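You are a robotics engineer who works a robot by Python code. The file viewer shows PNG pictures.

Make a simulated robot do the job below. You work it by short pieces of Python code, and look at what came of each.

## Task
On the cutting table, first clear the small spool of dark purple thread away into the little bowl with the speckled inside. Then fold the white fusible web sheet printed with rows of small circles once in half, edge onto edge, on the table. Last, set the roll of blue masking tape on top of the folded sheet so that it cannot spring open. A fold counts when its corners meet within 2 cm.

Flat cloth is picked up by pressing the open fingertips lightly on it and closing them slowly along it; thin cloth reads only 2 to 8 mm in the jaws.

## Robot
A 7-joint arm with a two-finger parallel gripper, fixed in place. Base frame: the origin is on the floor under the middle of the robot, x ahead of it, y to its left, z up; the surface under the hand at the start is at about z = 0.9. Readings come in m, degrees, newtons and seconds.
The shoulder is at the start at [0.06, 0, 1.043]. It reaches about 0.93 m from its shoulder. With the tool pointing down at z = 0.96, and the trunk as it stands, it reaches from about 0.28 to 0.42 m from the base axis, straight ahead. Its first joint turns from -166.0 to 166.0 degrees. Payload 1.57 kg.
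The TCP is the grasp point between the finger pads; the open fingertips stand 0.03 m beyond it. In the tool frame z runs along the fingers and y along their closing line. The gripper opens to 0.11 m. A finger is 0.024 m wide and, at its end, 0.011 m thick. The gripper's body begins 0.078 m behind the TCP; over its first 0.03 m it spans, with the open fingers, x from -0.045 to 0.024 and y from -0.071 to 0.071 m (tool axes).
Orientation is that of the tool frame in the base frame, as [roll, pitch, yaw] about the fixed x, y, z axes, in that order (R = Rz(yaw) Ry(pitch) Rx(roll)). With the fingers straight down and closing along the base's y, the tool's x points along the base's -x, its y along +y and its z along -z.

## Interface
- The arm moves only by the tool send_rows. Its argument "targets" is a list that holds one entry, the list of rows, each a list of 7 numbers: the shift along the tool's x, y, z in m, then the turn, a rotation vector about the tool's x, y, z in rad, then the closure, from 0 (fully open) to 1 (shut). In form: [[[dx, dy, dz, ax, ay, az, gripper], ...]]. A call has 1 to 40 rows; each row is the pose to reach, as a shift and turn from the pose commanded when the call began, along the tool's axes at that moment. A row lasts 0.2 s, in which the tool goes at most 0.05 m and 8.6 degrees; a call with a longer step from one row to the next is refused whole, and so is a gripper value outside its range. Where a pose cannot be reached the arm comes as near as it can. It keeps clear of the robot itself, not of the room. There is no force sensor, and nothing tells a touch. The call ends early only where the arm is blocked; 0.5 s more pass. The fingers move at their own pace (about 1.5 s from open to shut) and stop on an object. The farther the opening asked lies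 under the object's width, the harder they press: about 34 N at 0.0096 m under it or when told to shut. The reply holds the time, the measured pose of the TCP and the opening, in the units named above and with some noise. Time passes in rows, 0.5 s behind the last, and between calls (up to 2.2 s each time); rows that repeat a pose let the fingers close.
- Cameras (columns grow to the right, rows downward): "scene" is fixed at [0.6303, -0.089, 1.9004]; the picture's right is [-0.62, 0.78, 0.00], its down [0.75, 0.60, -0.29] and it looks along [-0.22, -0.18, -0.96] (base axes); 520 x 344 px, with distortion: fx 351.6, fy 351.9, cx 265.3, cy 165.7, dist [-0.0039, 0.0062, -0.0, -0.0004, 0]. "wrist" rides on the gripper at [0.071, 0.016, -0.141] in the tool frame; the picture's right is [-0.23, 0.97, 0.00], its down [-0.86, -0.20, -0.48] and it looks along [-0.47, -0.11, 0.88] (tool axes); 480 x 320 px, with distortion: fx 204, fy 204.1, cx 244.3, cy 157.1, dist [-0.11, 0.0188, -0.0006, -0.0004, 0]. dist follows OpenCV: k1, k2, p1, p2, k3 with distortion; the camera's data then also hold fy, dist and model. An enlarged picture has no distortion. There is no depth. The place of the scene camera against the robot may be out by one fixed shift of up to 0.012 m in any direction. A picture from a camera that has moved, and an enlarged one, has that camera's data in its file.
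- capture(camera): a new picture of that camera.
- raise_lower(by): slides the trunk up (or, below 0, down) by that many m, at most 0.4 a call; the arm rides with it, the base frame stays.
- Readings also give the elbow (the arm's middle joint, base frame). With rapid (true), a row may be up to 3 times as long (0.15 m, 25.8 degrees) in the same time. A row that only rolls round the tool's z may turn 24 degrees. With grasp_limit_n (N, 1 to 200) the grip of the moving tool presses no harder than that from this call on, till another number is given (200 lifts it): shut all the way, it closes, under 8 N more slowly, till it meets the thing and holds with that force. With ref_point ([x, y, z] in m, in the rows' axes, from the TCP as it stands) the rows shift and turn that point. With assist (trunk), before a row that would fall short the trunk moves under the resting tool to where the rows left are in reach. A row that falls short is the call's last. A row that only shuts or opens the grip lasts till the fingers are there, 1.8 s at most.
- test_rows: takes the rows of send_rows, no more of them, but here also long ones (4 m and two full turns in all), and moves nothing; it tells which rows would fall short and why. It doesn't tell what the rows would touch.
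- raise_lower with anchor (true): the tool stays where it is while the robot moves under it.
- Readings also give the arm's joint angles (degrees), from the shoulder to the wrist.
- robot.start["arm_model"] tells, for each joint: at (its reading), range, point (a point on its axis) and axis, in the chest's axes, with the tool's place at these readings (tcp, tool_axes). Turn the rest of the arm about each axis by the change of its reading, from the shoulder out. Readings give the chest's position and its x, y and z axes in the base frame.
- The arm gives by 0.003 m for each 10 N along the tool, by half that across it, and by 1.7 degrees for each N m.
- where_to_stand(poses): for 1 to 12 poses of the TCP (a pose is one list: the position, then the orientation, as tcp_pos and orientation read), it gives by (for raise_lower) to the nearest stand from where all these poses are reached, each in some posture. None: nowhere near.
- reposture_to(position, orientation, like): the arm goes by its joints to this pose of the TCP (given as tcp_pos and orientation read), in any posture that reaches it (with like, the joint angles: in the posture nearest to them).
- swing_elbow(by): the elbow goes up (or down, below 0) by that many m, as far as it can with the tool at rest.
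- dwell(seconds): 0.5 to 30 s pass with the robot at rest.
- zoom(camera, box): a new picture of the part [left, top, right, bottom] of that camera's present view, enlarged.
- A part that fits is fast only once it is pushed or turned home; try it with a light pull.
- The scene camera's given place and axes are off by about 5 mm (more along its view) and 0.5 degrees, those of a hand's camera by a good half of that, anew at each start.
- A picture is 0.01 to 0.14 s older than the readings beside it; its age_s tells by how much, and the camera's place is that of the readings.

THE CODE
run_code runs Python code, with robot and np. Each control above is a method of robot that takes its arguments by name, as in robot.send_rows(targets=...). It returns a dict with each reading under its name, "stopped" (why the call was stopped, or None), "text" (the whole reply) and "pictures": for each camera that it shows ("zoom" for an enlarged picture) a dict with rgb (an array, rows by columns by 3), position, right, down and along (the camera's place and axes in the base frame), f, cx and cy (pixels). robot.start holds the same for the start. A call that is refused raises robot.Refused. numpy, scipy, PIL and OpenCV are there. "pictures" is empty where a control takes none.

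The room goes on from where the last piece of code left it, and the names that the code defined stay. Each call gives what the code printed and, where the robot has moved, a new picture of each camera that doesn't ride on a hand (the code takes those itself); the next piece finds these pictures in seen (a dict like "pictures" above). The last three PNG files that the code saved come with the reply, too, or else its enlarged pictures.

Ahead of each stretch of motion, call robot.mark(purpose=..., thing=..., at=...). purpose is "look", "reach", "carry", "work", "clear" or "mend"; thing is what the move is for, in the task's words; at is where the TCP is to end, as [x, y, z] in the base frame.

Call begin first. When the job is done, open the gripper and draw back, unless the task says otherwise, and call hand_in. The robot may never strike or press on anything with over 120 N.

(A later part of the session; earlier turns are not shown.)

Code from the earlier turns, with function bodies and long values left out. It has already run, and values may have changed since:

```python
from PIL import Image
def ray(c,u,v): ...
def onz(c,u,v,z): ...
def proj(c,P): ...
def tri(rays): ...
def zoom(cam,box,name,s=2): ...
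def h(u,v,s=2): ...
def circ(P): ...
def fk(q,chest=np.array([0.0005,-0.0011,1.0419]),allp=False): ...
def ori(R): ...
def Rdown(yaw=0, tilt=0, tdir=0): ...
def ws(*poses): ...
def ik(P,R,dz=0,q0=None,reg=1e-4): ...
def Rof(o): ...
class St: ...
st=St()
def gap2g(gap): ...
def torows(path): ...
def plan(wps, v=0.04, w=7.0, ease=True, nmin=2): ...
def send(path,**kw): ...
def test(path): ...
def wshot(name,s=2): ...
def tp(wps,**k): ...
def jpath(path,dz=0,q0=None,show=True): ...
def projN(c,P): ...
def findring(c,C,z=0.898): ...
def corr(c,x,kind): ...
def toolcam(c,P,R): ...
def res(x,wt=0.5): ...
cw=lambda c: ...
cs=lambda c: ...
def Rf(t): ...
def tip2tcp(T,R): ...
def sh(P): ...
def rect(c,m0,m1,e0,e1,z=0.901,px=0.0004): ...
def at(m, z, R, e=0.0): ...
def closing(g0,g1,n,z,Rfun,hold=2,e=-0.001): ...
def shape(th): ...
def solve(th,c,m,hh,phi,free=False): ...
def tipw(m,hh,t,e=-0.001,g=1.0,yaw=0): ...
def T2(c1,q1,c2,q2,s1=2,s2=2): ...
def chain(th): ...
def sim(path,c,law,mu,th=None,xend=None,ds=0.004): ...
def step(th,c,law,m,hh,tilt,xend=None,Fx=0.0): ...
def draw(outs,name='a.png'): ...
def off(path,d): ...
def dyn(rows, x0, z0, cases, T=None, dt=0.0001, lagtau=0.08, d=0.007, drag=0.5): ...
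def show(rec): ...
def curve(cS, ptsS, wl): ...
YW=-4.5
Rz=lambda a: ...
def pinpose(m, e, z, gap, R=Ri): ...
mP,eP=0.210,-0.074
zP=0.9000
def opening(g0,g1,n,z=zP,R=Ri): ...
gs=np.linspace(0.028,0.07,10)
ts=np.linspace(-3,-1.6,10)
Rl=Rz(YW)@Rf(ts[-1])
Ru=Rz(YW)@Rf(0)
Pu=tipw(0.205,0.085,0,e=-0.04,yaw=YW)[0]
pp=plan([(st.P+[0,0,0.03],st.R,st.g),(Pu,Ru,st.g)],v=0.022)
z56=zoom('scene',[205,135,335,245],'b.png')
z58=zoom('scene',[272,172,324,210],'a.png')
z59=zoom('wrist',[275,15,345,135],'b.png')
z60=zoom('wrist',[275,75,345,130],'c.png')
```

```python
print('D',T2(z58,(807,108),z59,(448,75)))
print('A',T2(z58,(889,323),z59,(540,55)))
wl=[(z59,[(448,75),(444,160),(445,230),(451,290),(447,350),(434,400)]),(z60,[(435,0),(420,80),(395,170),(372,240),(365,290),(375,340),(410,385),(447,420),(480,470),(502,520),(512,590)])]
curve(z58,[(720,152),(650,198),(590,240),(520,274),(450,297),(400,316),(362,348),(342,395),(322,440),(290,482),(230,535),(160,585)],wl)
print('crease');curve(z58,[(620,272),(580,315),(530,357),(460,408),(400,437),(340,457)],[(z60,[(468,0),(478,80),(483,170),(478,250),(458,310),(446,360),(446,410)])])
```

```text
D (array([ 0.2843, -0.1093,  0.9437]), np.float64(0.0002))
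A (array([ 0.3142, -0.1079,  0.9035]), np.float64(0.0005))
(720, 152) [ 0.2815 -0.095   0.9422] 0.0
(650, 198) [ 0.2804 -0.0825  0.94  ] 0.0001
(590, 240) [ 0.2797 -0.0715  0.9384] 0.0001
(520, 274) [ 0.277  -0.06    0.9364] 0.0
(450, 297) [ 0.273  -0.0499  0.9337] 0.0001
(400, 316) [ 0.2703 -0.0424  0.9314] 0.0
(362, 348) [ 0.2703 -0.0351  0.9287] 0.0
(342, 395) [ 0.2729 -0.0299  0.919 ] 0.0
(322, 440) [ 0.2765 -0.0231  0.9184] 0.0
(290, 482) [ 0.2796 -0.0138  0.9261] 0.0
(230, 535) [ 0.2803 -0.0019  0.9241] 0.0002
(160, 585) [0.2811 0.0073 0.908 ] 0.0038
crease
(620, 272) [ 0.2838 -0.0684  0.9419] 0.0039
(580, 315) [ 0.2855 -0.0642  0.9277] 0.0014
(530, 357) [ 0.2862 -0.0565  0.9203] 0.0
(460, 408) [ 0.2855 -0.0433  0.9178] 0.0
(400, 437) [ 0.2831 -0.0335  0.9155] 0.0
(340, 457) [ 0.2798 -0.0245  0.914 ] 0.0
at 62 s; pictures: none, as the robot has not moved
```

```python
Ri=Rz(YW)@Rf(-4);mP,eP,zP=0.236,-0.039,0.8992
path=[(pinpose(m,eP,z,0,Ri),Rz(YW)@Rf(t),1.0) for m,z,t in ((0.207,0.983,-0.3),(0.211,0.977,-1),(0.217,0.968,-2),(0.224,0.957,-3),(0.231,0.945,-4),(0.235,0.932,-4),(mP,0.920,-4),(mP,0.911,-4),(mP,0.905,-4),(mP,0.9015,-4),(mP,zP,-4))]
robot.mark(purpose='work',thing='white fusible web sheet',at=path[-1][0].tolist())
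r=send(path)
z61=zoom('scene',[205,135,335,245],'b.png')
z62=zoom('wrist',[190,20,360,180],'a.png')
```

```text
t 64.0 tcp [0.4019, -0.2015, 0.9315] err mm [-0.1 -0.9  2.4] rot err [ 0.3 -0.  -0.1] gap 0.0001 stopped None q [34.1, -7.1, 42.6, 96.4, -6.2, 49.2, -10.6] trunk [-0.539, 0.051]
at 64 s; pictures: scene, b.png, a.png
```

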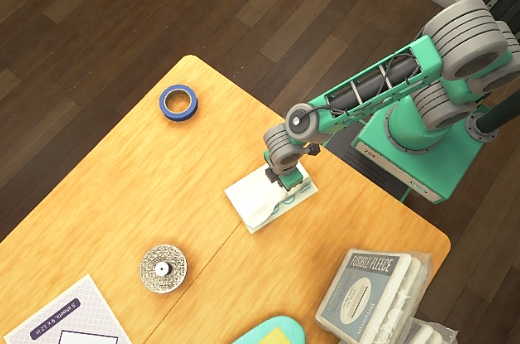

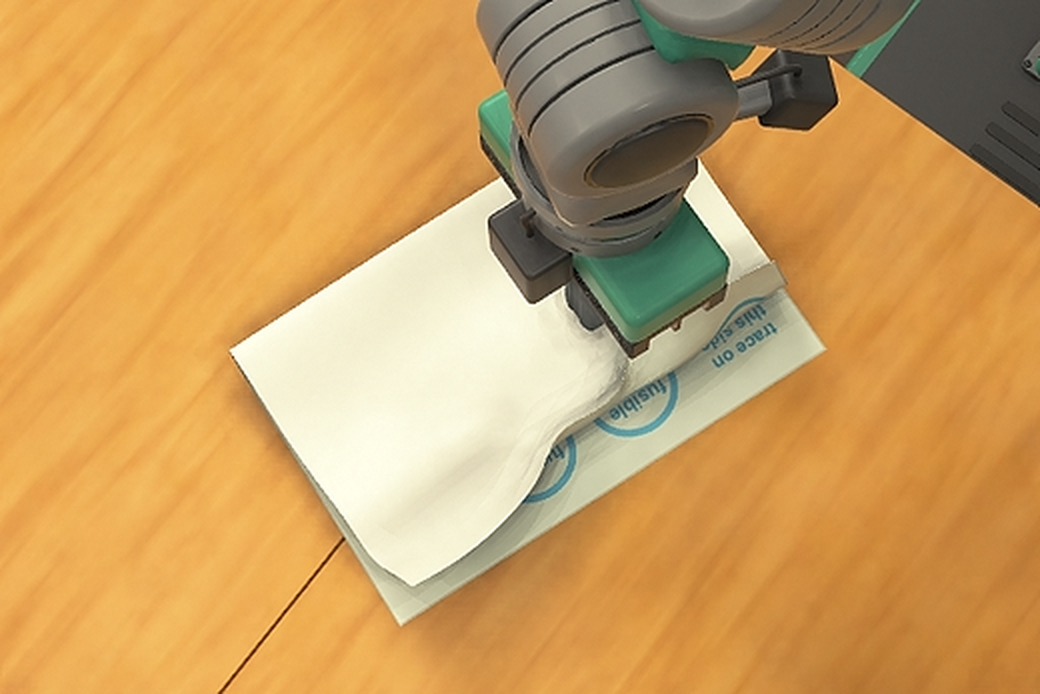

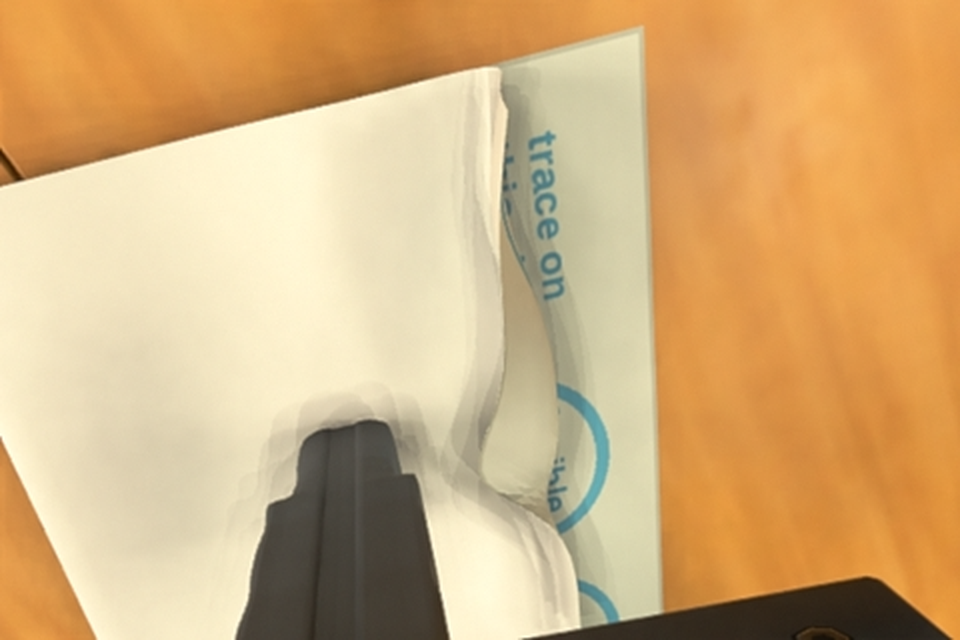

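```python
zP=0.8986
robot.mark(purpose='work',thing='white fusible web sheet',at=pinpose(mP,eP,zP,0.07,Ri).tolist())
r=send(opening(0,0.045,10,z=zP,R=Ri))
z63=zoom('scene',[205,135,335,245],'b.png')
z64=zoom('wrist',[190,20,360,180],'a.png')
```

```text
t 67.0 tcp [0.4096, -0.1816, 0.9336] err mm [ 0.4 -2.3  3.5] rot err [-0.5  0.2  0.1] gap 0.0441 stopped None q [30.4, -8.2, 42.6, 97.5, -5.2, 48.8, -7.9] trunk [-0.539, 0.051]
at 67 s; pictures: scene, b.png, a.png
```

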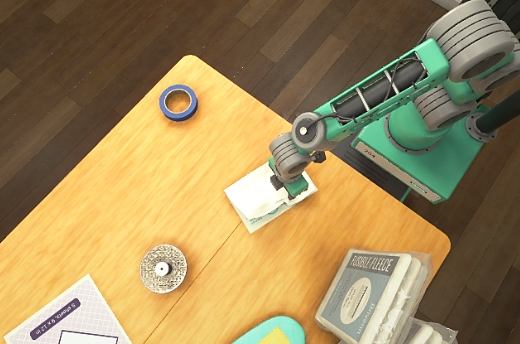

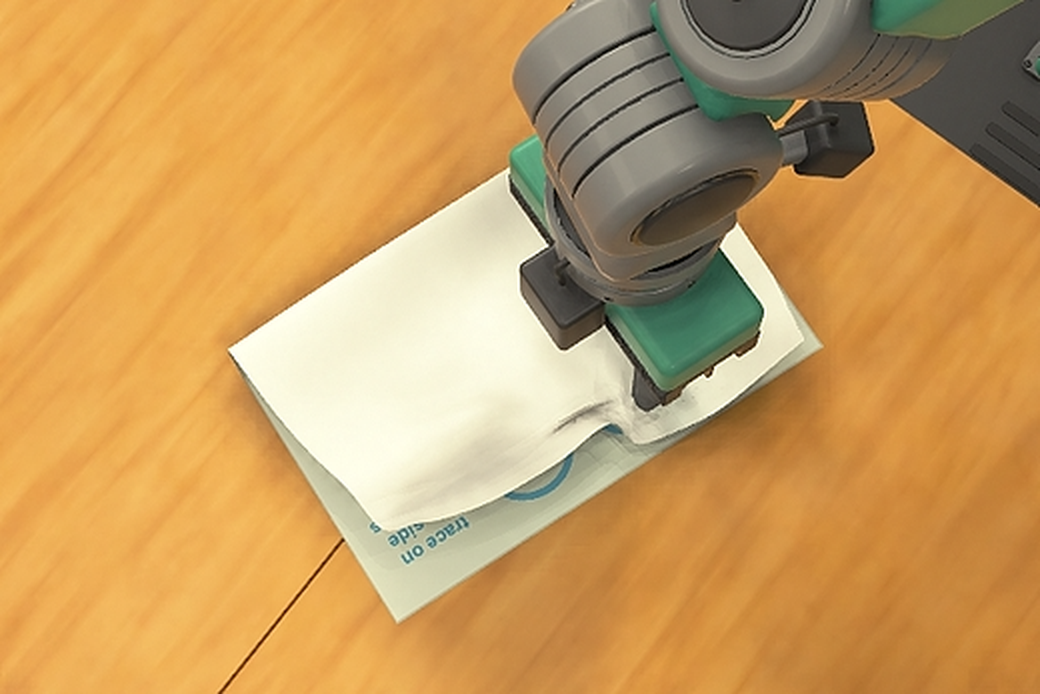

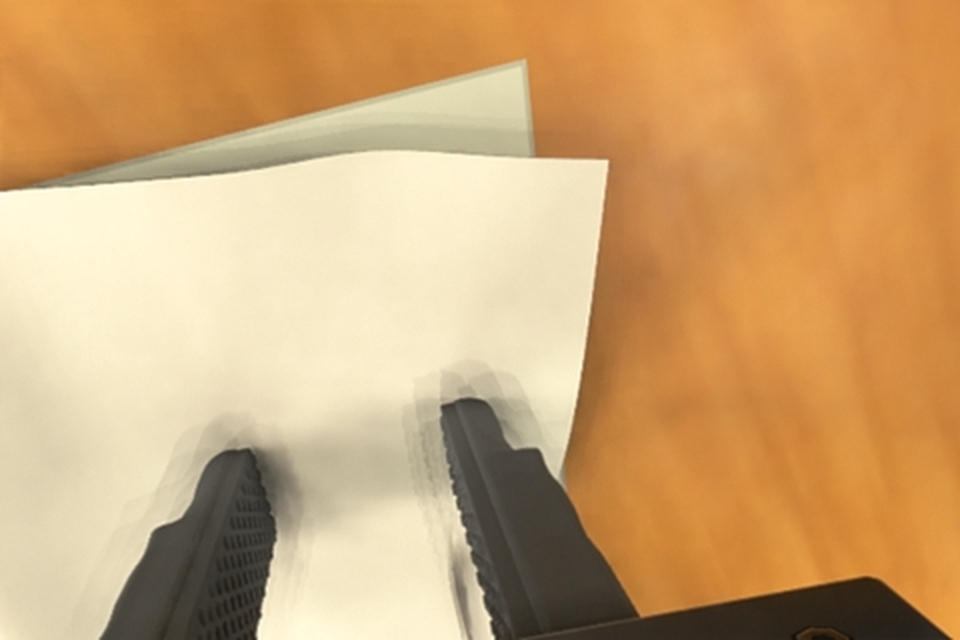

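```python
z65=zoom('scene',[258,186,306,218],'a.png')
z66=zoom('wrist',[240,110,330,190],'b.png')
for q in [(610,403),(585,413),(555,430),(618,424),(632,441)]: print([sh(onz(cs(z63),*h(*q),z)) for z in (0.905,0.92)])
```

```text
[array([ 0.276, -0.014,  0.905]), array([ 0.2778, -0.0115,  0.92  ])]
[array([ 0.2727, -0.0022,  0.905 ]), array([0.2746, 0.0001, 0.92  ])]
[array([0.2705, 0.0133, 0.905 ]), array([0.2725, 0.0154, 0.92  ])]
[array([ 0.2857, -0.0109,  0.905 ]), array([ 0.2874, -0.0084,  0.92  ])]
[array([ 0.2956, -0.011 ,  0.905 ]), array([ 0.2971, -0.0086,  0.92  ])]
at 67 s; pictures: a.png, b.png
```

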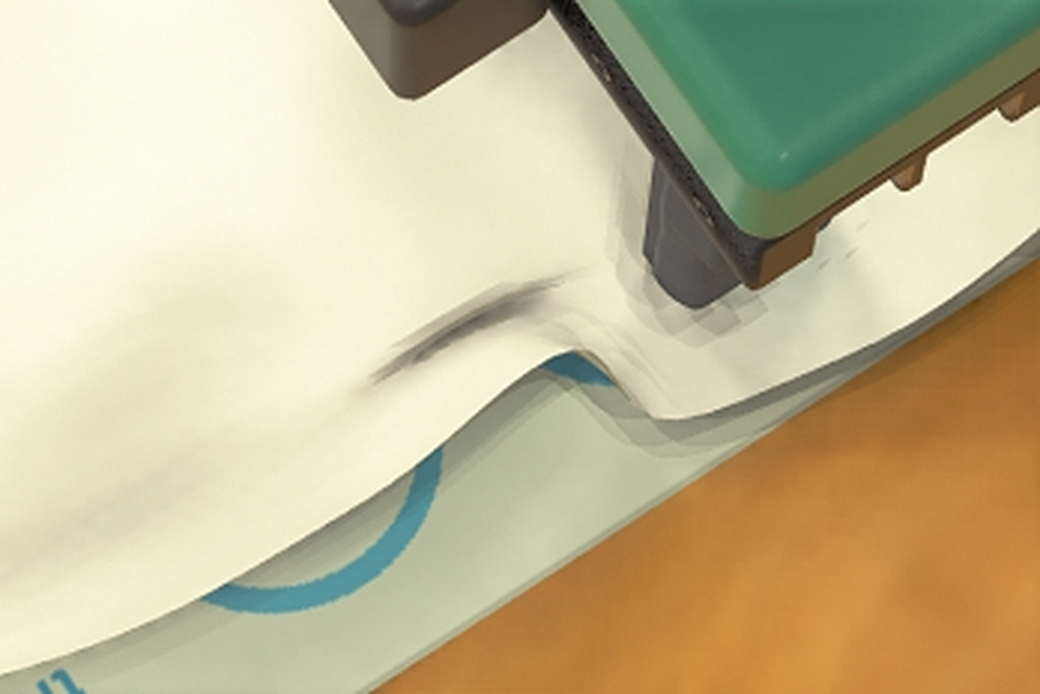

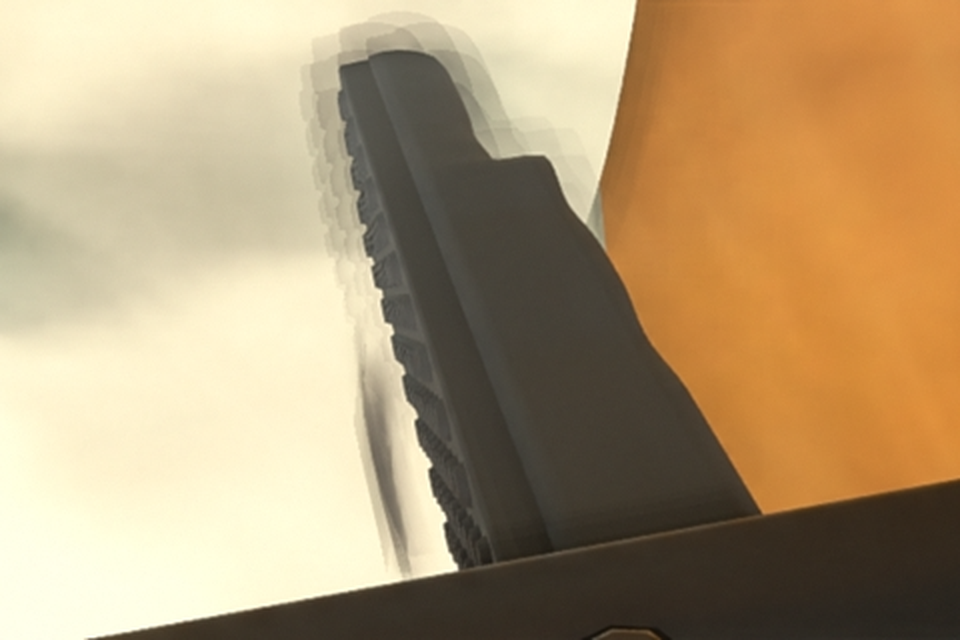

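```python
Pn=pinpose(0.236,-0.012,0.945,0.03,Ri)
robot.mark(purpose='work',thing='white fusible web sheet',at=Pn.tolist())
g_=st.g
pp=plan([(st.P+[0,0,0.022],Ri,g_),(Pn,Ri,g_)],v=0.016)
r=send(pp)
z67=zoom('scene',[205,135,335,245],'b.png')
z68=zoom('wrist',[190,0,380,180],'a.png')
```

```text
t 68.7 tcp [0.4343, -0.1952, 0.9757] err mm [ 1.3 -2.2 -0.3] rot err [0.  0.3 0.1] gap 0.0447 stopped None q [30.9, -5.4, 38.5, 91.7, -6.7, 56.2, -6.7] trunk [-0.539, 0.051]
at 69 s; pictures: scene, b.png, a.png
```

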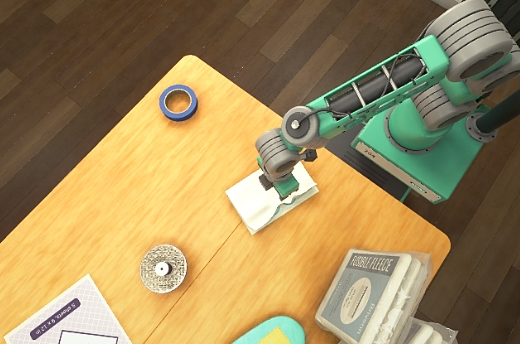

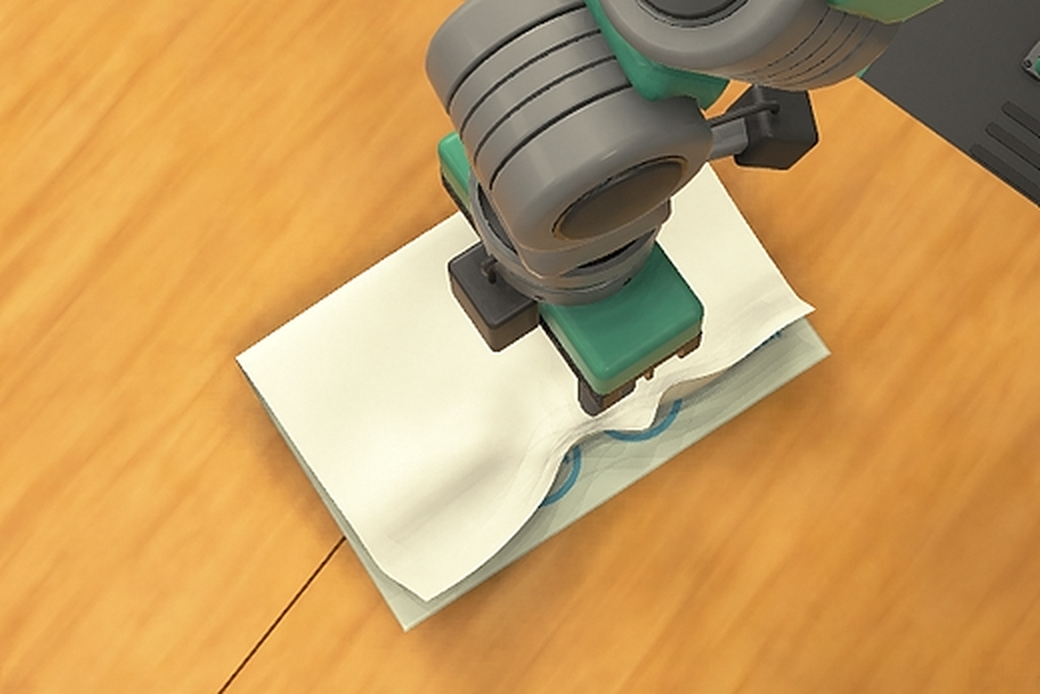

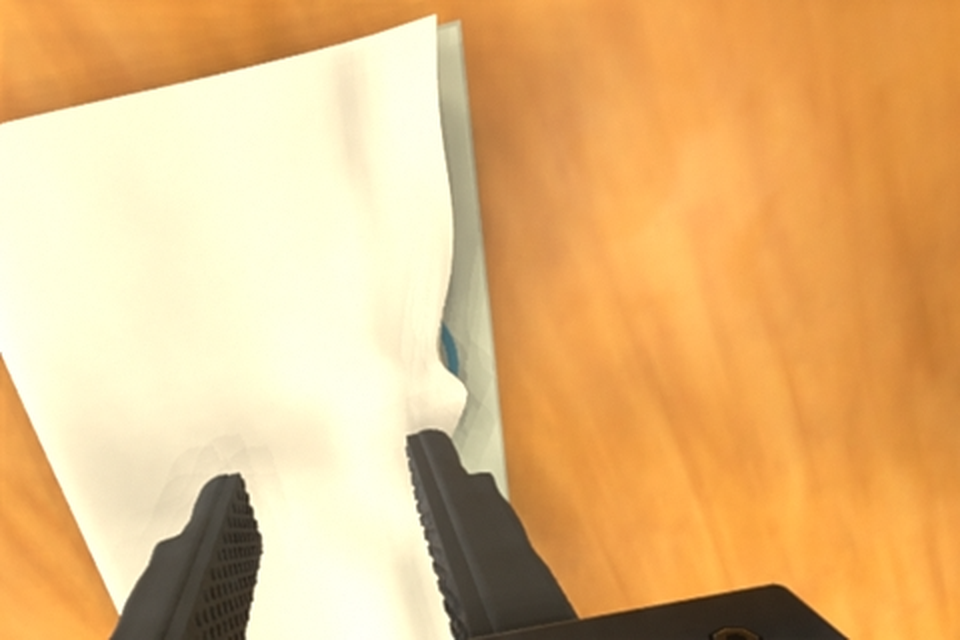

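```python
z69=zoom('scene',[272,172,324,212],'a.png')
z70=zoom('wrist',[250,0,330,60],'b.png')
z71=zoom('scene',[235,195,287,240],'c.png')
```

```text
at 69 s; pictures: a.png, b.png, c.png
```

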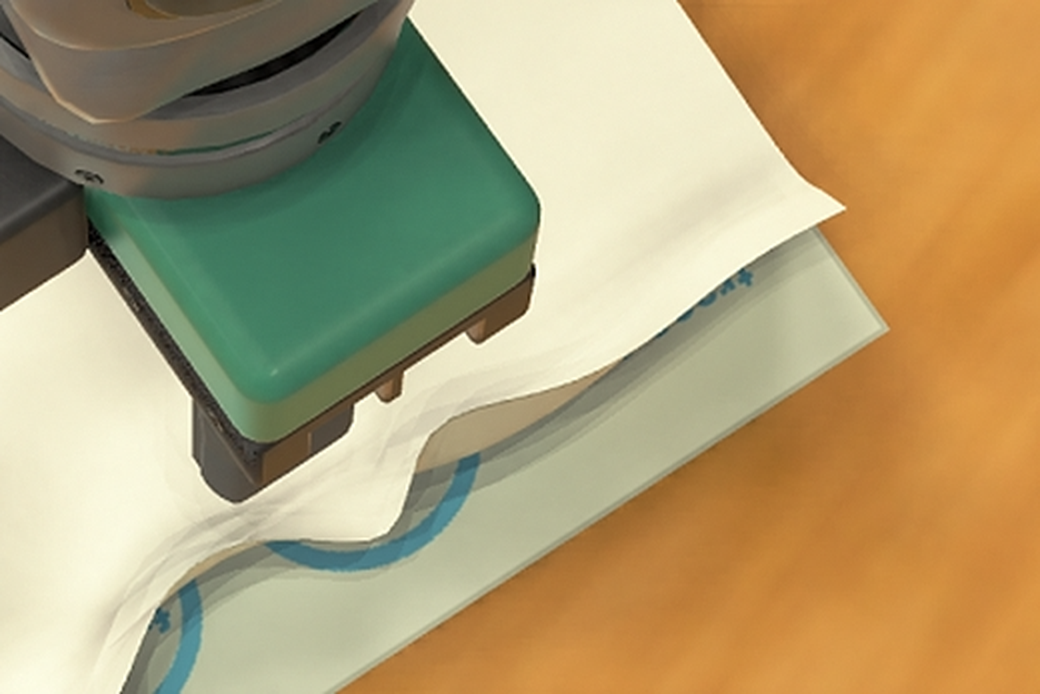

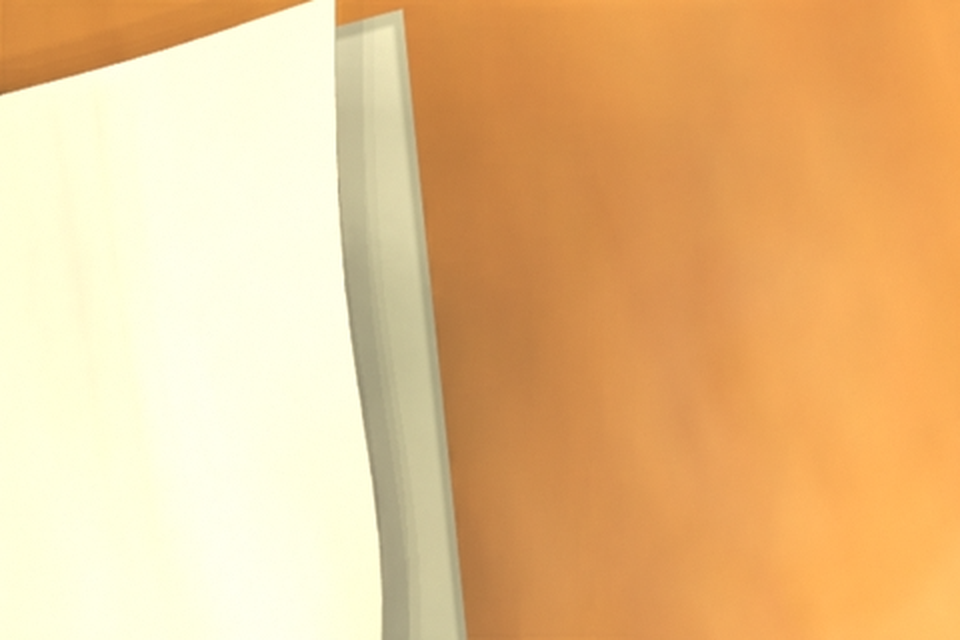

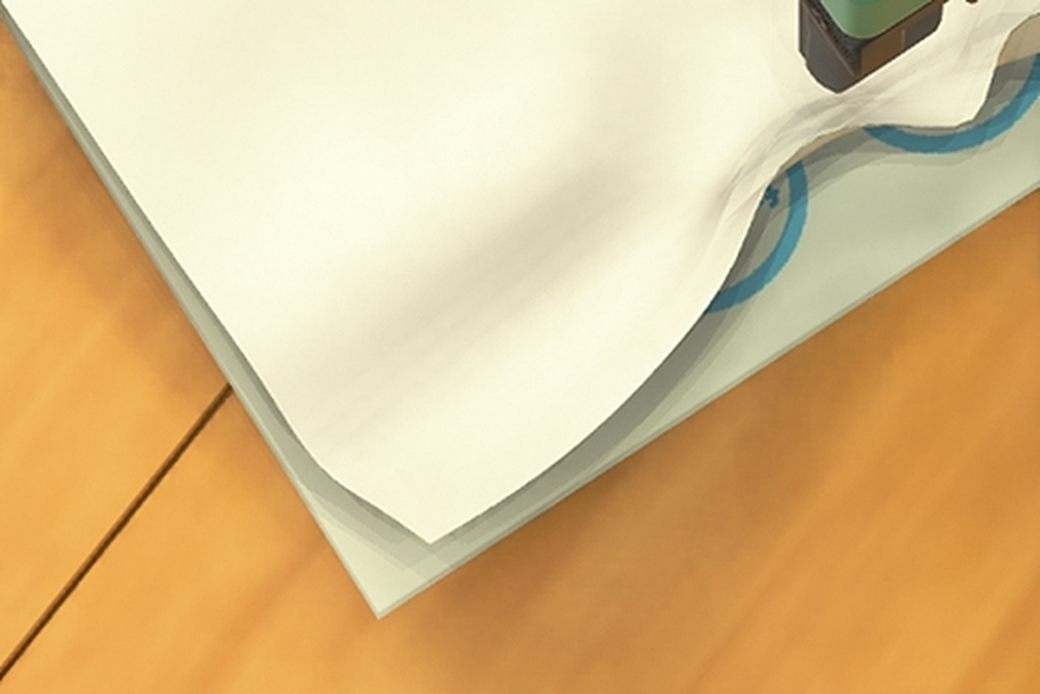

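```python
print('D',T2(z69,(847,208),z68,(437,14)))
print('A',T2(z69,(889,329),z68,(461,20)))
print('B',sh(onz(cs(z71),*h(379,619),0.9015)),'C',[sh(onz(cs(z71),*h(430,545),z)) for z in (0.91,0.92,0.93,0.94)])
print('crease far end',[sh(onz(cs(z71),*h(318,462),z)) for z in (0.905,0.915)])
wl=[(z68,[(437,14),(438,100),(445,160),(453,230),(448,290),(441,340),(444,365),(460,380),(467,395),(463,420),(452,437)])]
curve(z69,[(750,262),(660,335),(590,376),(520,397),(450,416),(425,445),(408,495),(385,535),(330,541)],wl)
for q in [(270,541),(200,567),(155,610),(125,685)]: print(q,[sh(onz(cs(z69),*h(*q),z)) for z in (0.915,0.93)])
```

```text
D (array([ 0.3032, -0.1047,  0.945 ]), np.float64(0.0002))
A (array([ 0.3192, -0.1083,  0.9036]), np.float64(0.0))
B [0.3008 0.1203 0.9015] C [array([0.2968, 0.1055, 0.91  ]), array([0.2978, 0.1059, 0.92  ]), array([0.2988, 0.1064, 0.93  ]), array([0.2998, 0.1068, 0.94  ])]
crease far end [array([0.2721, 0.1123, 0.905 ]), array([0.2734, 0.1127, 0.915 ])]
(750, 262) [ 0.3003 -0.0878  0.9421] 0.0001
(660, 335) [ 0.3001 -0.07    0.9363] 0.0001
(590, 376) [ 0.2982 -0.0576  0.9332] 0.0001
(520, 397) [ 0.2942 -0.0464  0.9339] 0.0001
(450, 416) [ 0.29   -0.0349  0.9371] 0.0
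(425, 445) [ 0.292  -0.0275  0.9442] 0.0
(408, 495) [ 0.2949 -0.0233  0.9279] 0.0
(385, 535) [ 0.297  -0.0175  0.9209] 0.0
(330, 541) [ 0.2926 -0.0096  0.9228] 0.0001
(270, 541) [array([ 0.2858, -0.0031,  0.915 ]), array([ 0.2875, -0.0008,  0.93  ])]
(200, 567) [array([0.2822, 0.0085, 0.915 ]), array([0.284 , 0.0107, 0.93  ])]
(155, 610) [array([0.2833, 0.0186, 0.915 ]), array([0.2851, 0.0206, 0.93  ])]
(125, 685) [array([0.2899, 0.0299, 0.915 ]), array([0.2916, 0.0318, 0.93  ])]
at 69 s; pictures: none, as the robot has not moved
```

```python
Ri=Rz(YW)@Rf(-3);mP,eP,zP=0.246,0.005,0.8986
path=[(pinpose(m,e,z,0,Ri),Ri,1.0) for m,e,z in ((0.250,-0.010,0.945),(0.248,-0.006,0.944),(0.246,-0.001,0.942),(0.245,0.003,0.938),(0.245,eP,0.932),(mP,eP,0.923),(mP,eP,0.913),(mP,eP,0.906),(mP,eP,0.9015),(mP,eP,zP))]
robot.mark(purpose='work',thing='white fusible web sheet',at=pinpose(mP,eP,zP,0.05,Ri).tolist())
r=send(path+opening(0,0.046,11,z=zP,R=Ri))
z72=zoom('scene',[205,135,335,245],'b.png')
z73=zoom('wrist',[190,0,380,180],'a.png')
```

```text
t 74.2 tcp [0.4558, -0.1797, 0.9331] err mm [ 1.2 -0.3  3.3] rot err [-0.6  0.2 -0.1] gap 0.0454 stopped None q [26.5, -0.4, 40.6, 89.6, -3.8, 50.4, -4.7] trunk [-0.539, 0.051]
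at 74 s; pictures: scene, b.png, a.png
```

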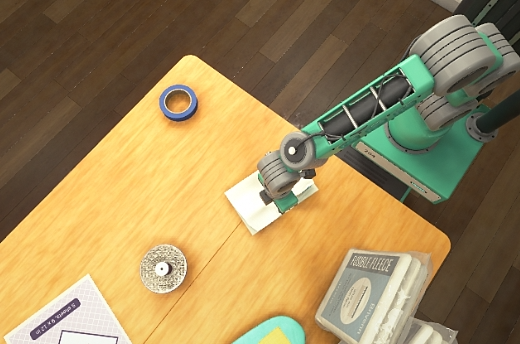

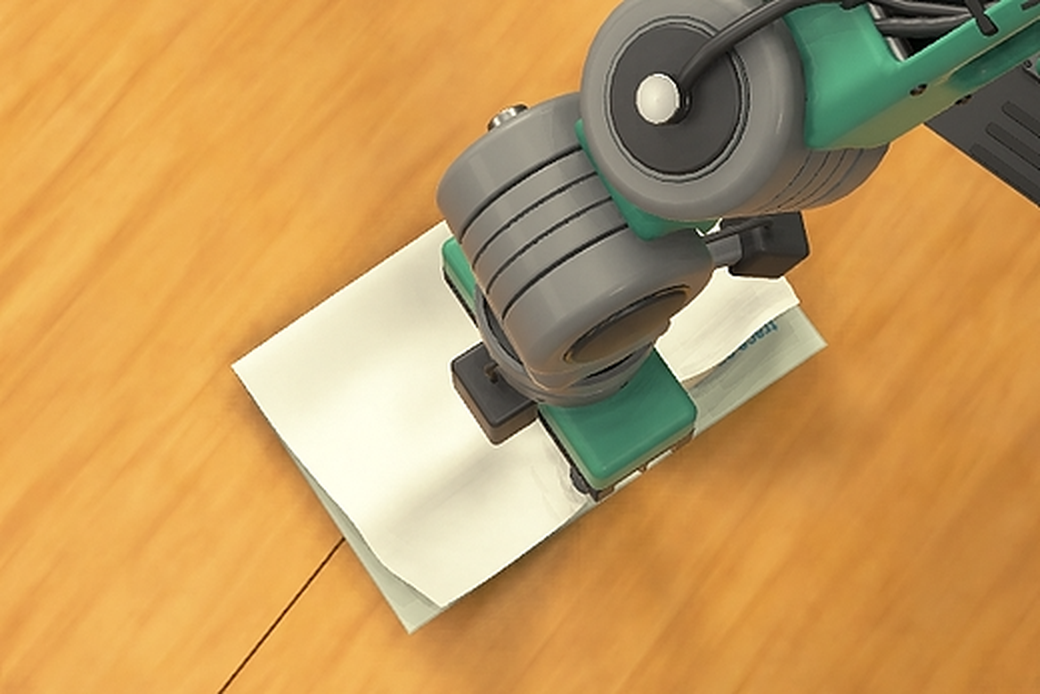

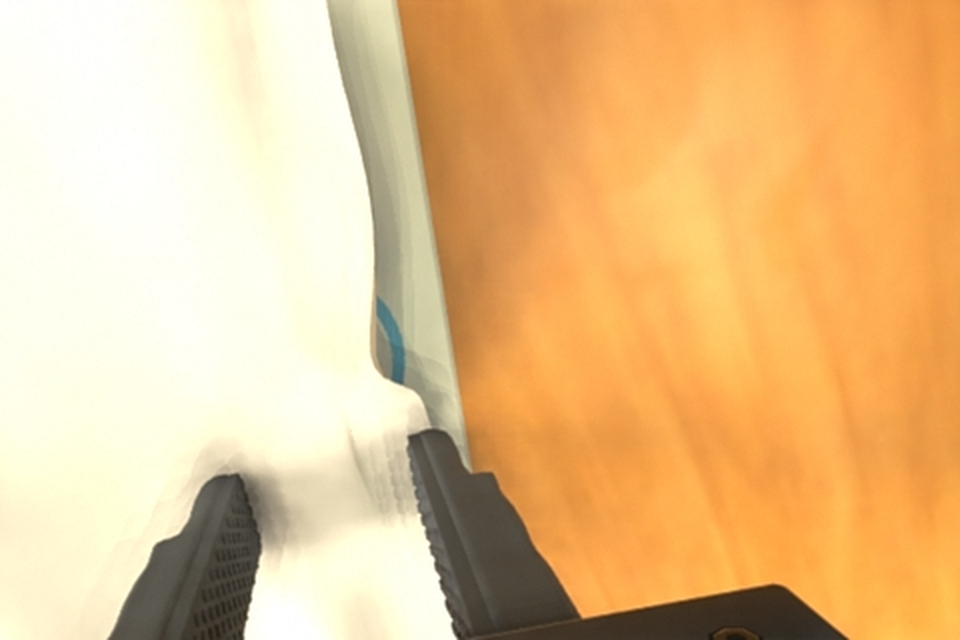

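```python
z74=zoom('wrist',[225,80,305,160],'a.png')
z75=zoom('scene',[272,172,324,212],'b.png')
z76=zoom('scene',[235,195,287,240],'c.png')
print([sh(onz(cw(z73),*h(*q),0.904)) for q in [(350,430),(372,360),(412,392),(428,425),(467,470)]])
```

```text
[array([ 0.2806, -0.0084,  0.904 ]), array([ 0.2911, -0.024 ,  0.904 ]), array([ 0.2988, -0.013 ,  0.904 ]), array([ 0.3007, -0.0032,  0.904 ]), array([0.3079, 0.0125, 0.904 ])]
at 74 s; pictures: a.png, b.png, c.png
```

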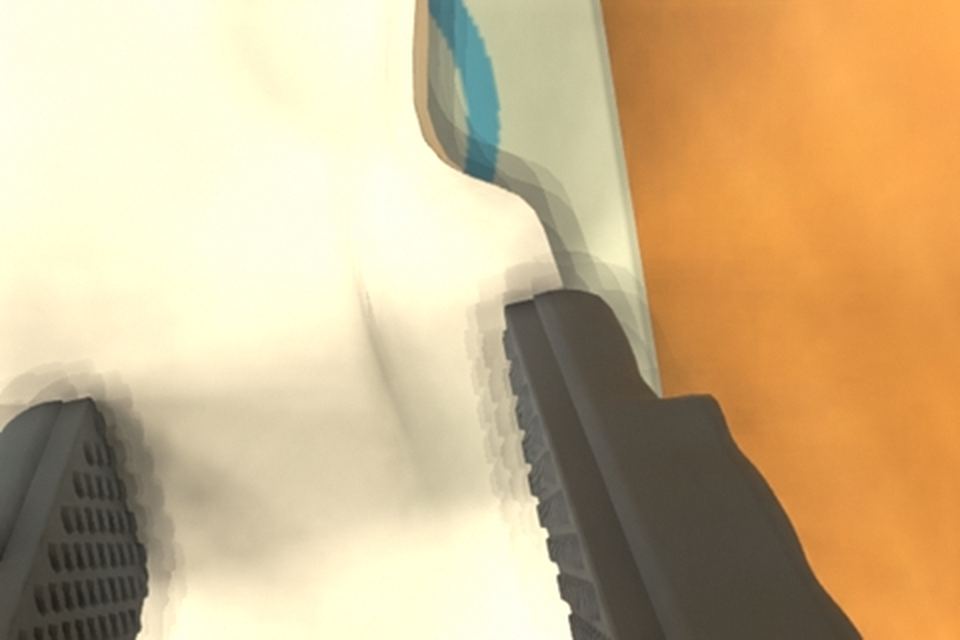

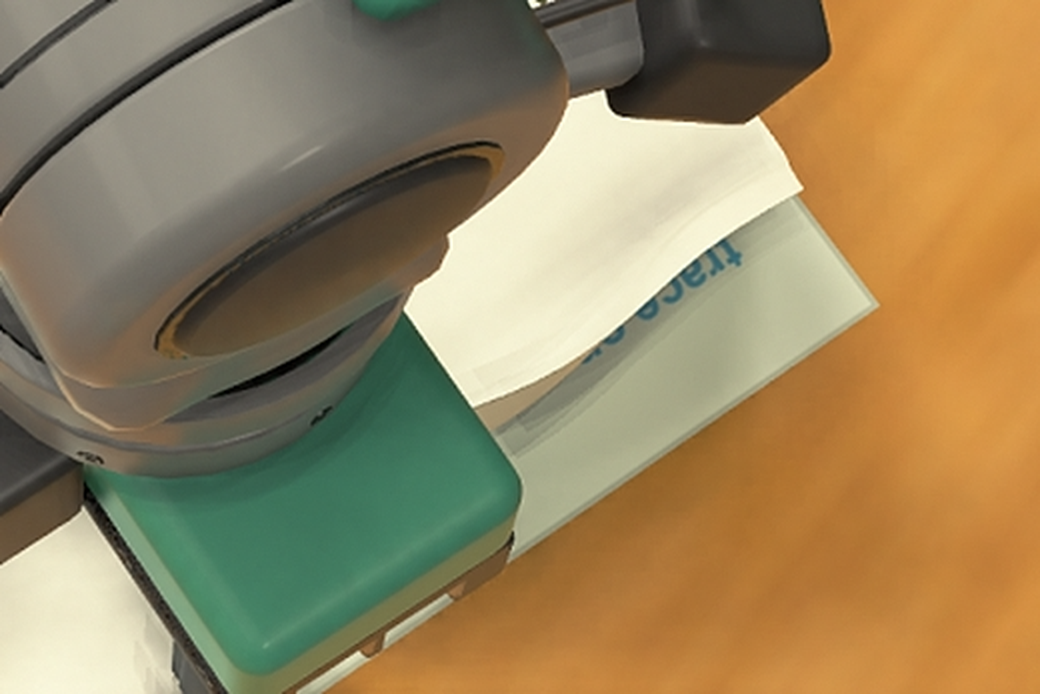

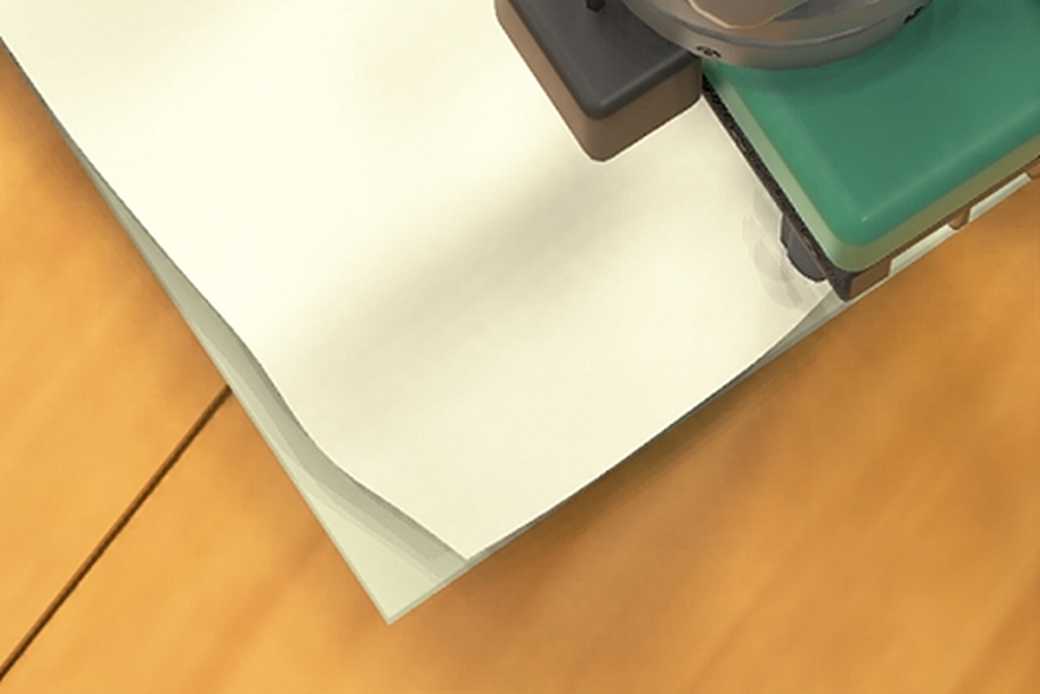

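```python
Rl=Rz(YW)@Rf(-0.9)
pp=[(pinpose(mP,eP,0.8988,0.046,Rl),Rl,st.g)]*2+opening(0.046,0.062,4,z=0.8988,R=Rl)
r=send(pp)
z77=zoom('wrist',[225,80,305,160],'c.png')
Pn=pinpose(0.222,-0.005,0.975,0.062,Rl)
robot.mark(purpose='clear',thing='white fusible web sheet',at=Pn.tolist())
pp=plan([(st.P+[0,0,0.03],Rl,st.g),(Pn,Rl,st.g)],v=0.022)
r=send(pp)
z78=zoom('scene',[205,135,335,245],'b.png')
z79=zoom('wrist',[200,0,380,200],'a.png')
```

```text
t 76.5 tcp [0.4569, -0.1716, 0.9303] err mm [-0.6 -0.8  1. ] rot err [-0.5  0.2  0.1] gap 0.062 stopped None q [23.7, -1.0, 40.8, 90.3, -0.6, 49.9, -4.6] trunk [-0.539, 0.051]
t 78.2 tcp [0.4422, -0.1927, 1.0039] err mm [ 0.2 -1.1 -1.6] rot err [-0.2  0.1  0.1] gap 0.0619 stopped None q [27.4, -6.7, 36.2, 91.2, -1.3, 59.3, -7.7] trunk [-0.539, 0.051]
at 78 s; pictures: scene, c.png, b.png, a.png
```

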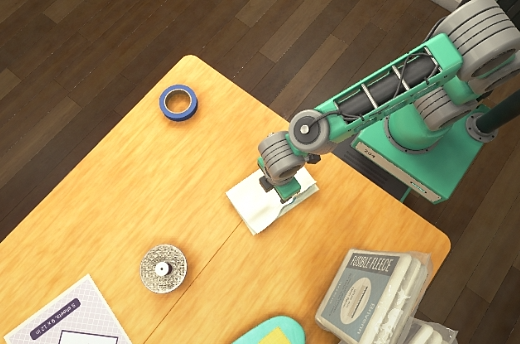

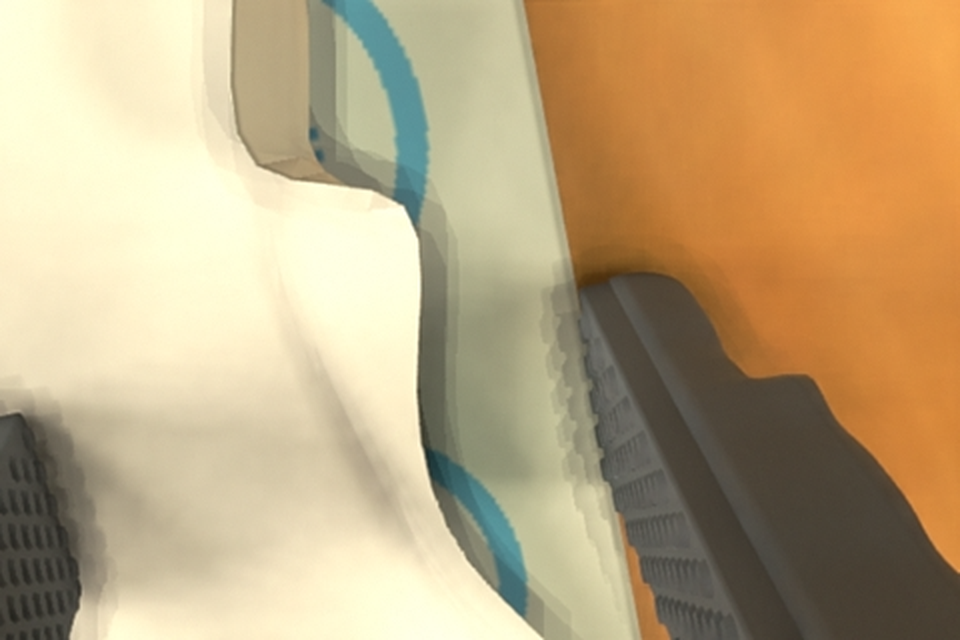

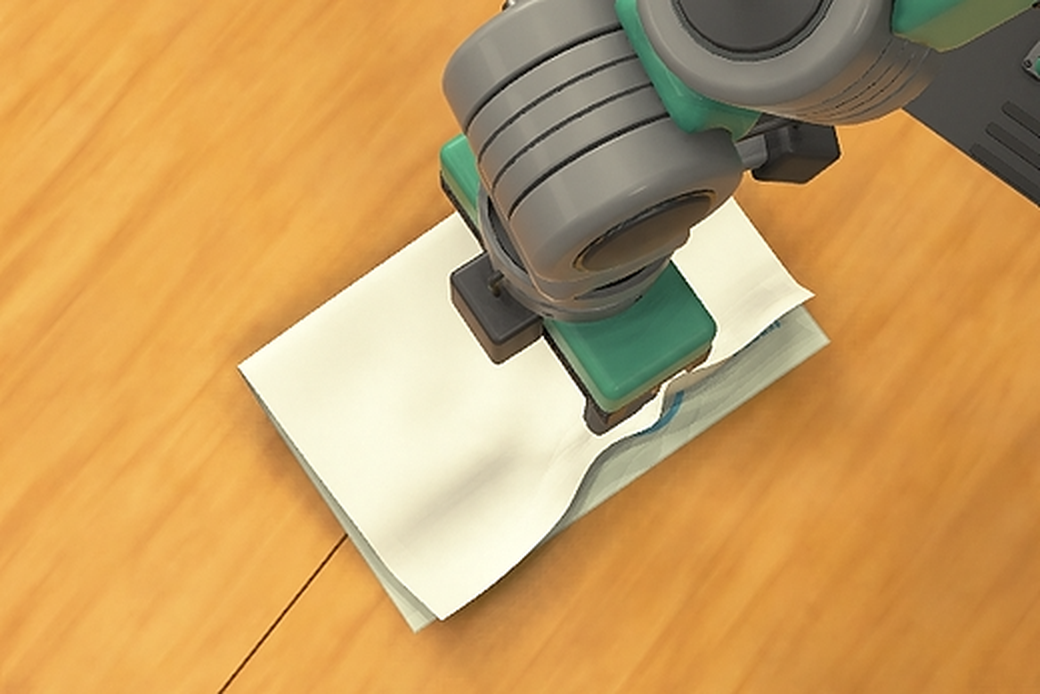

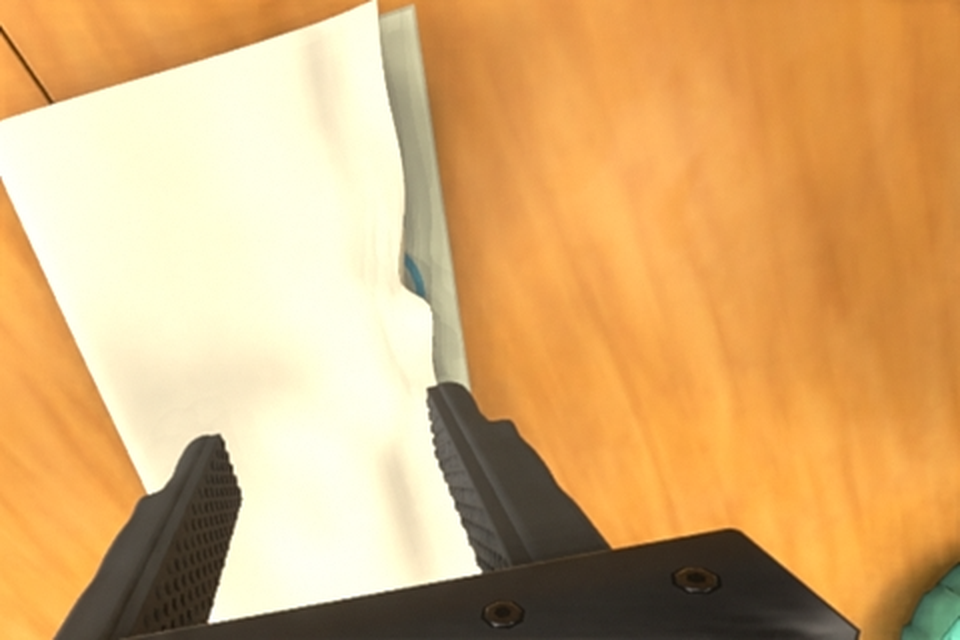

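```python
z80=zoom('scene',[272,172,324,212],'a.png')
z81=zoom('wrist',[250,0,350,140],'b.png')
z82=zoom('scene',[235,195,287,240],'c.png')
print('D',T2(z78,(815,295),z79,(377,0)))
print('A',T2(z78,(830,341),z79,(414,5)))
print('B',sh(onz(cs(z78),*h(415,632),0.9015)),'C',[sh(onz(cs(z78),*h(443,622),z)) for z in (0.91,0.92,0.93,0.94)],'foldF',sh(onz(cs(z78),*h(237,367),0.91)))
```

```text
D (array([ 0.2983, -0.1071,  0.9493]), np.float64(0.0006))
A (array([ 0.3146, -0.1105,  0.9064]), np.float64(0.0004))
B [0.3033 0.1171 0.9015] C [array([0.3082, 0.1051, 0.91  ]), array([0.3091, 0.1056, 0.92  ]), array([0.31 , 0.106, 0.93 ]), array([0.3109, 0.1065, 0.94  ])] foldF [0.161  0.1101 0.91  ]
at 78 s; pictures: a.png, b.png, c.png
```

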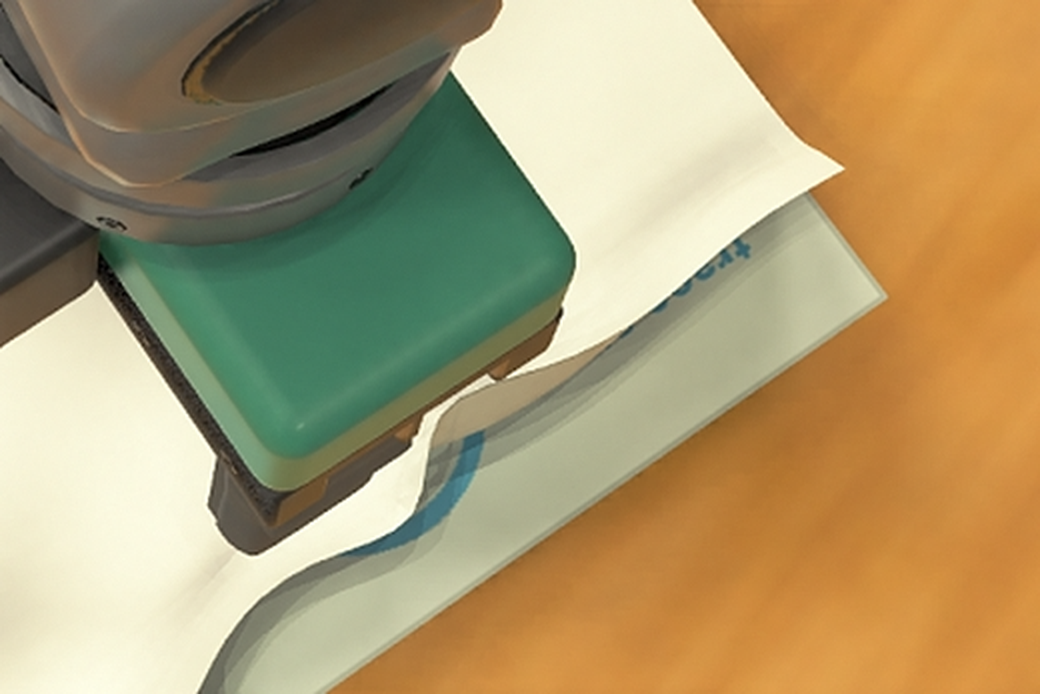

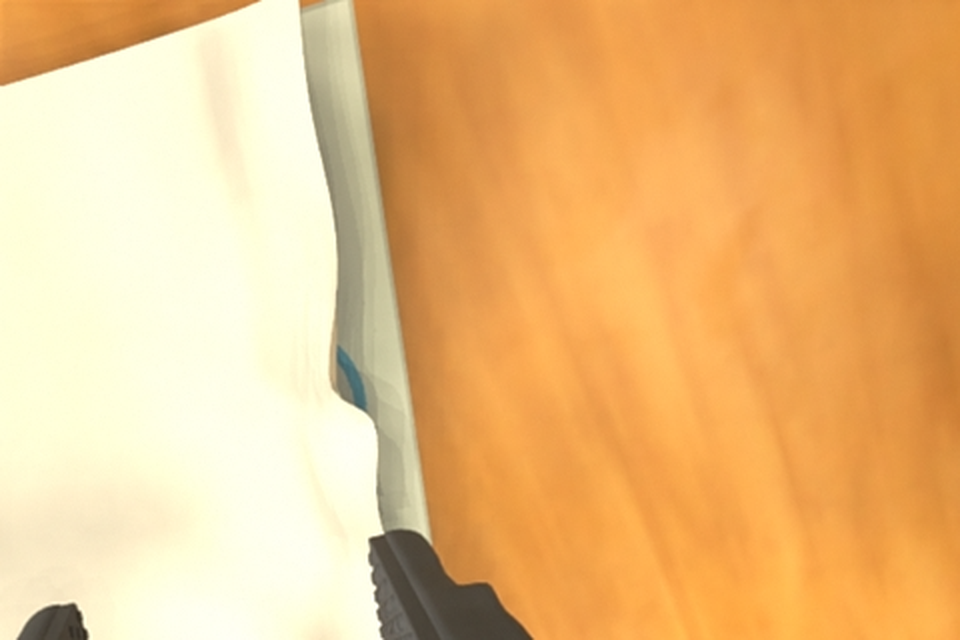

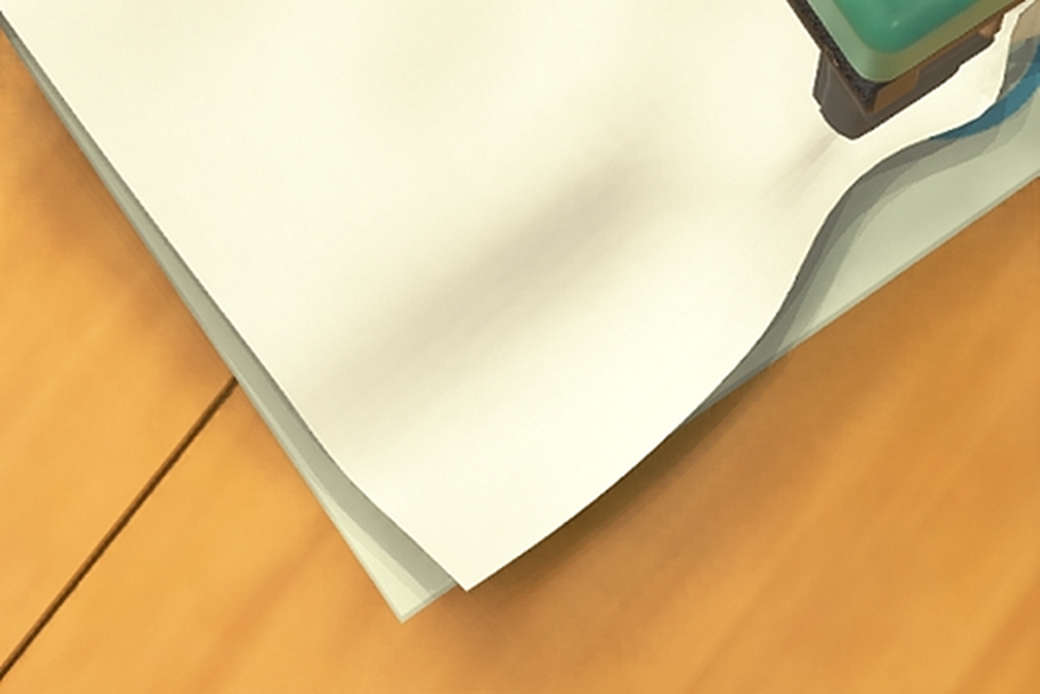

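```python
def enh(cam,box,name,n=4,ch=2,gain=3.0):
    cs_=[robot.zoom(camera=cam,box=box)['pictures']['zoom'] for _ in range(n)]
    im=np.mean([c['rgb'].astype(float) for c in cs_],0);md=np.median(im[im[...,2]>150],0)
    out=np.clip((im-md)*gain+190,0,255).astype(np.uint8)
    Image.fromarray(out).resize((im.shape[1]*2,im.shape[0]*2),Image.LANCZOS).save(name);return cs_[0]
z83=enh('wrist',[270,70,330,130],'a.png')
z84=enh('scene',[262,186,306,218],'b.png')
z85=zoom('wrist',[170,0,350,200],'c.png')
```

```text
at 78 s; pictures: a.png, b.png, c.png
```

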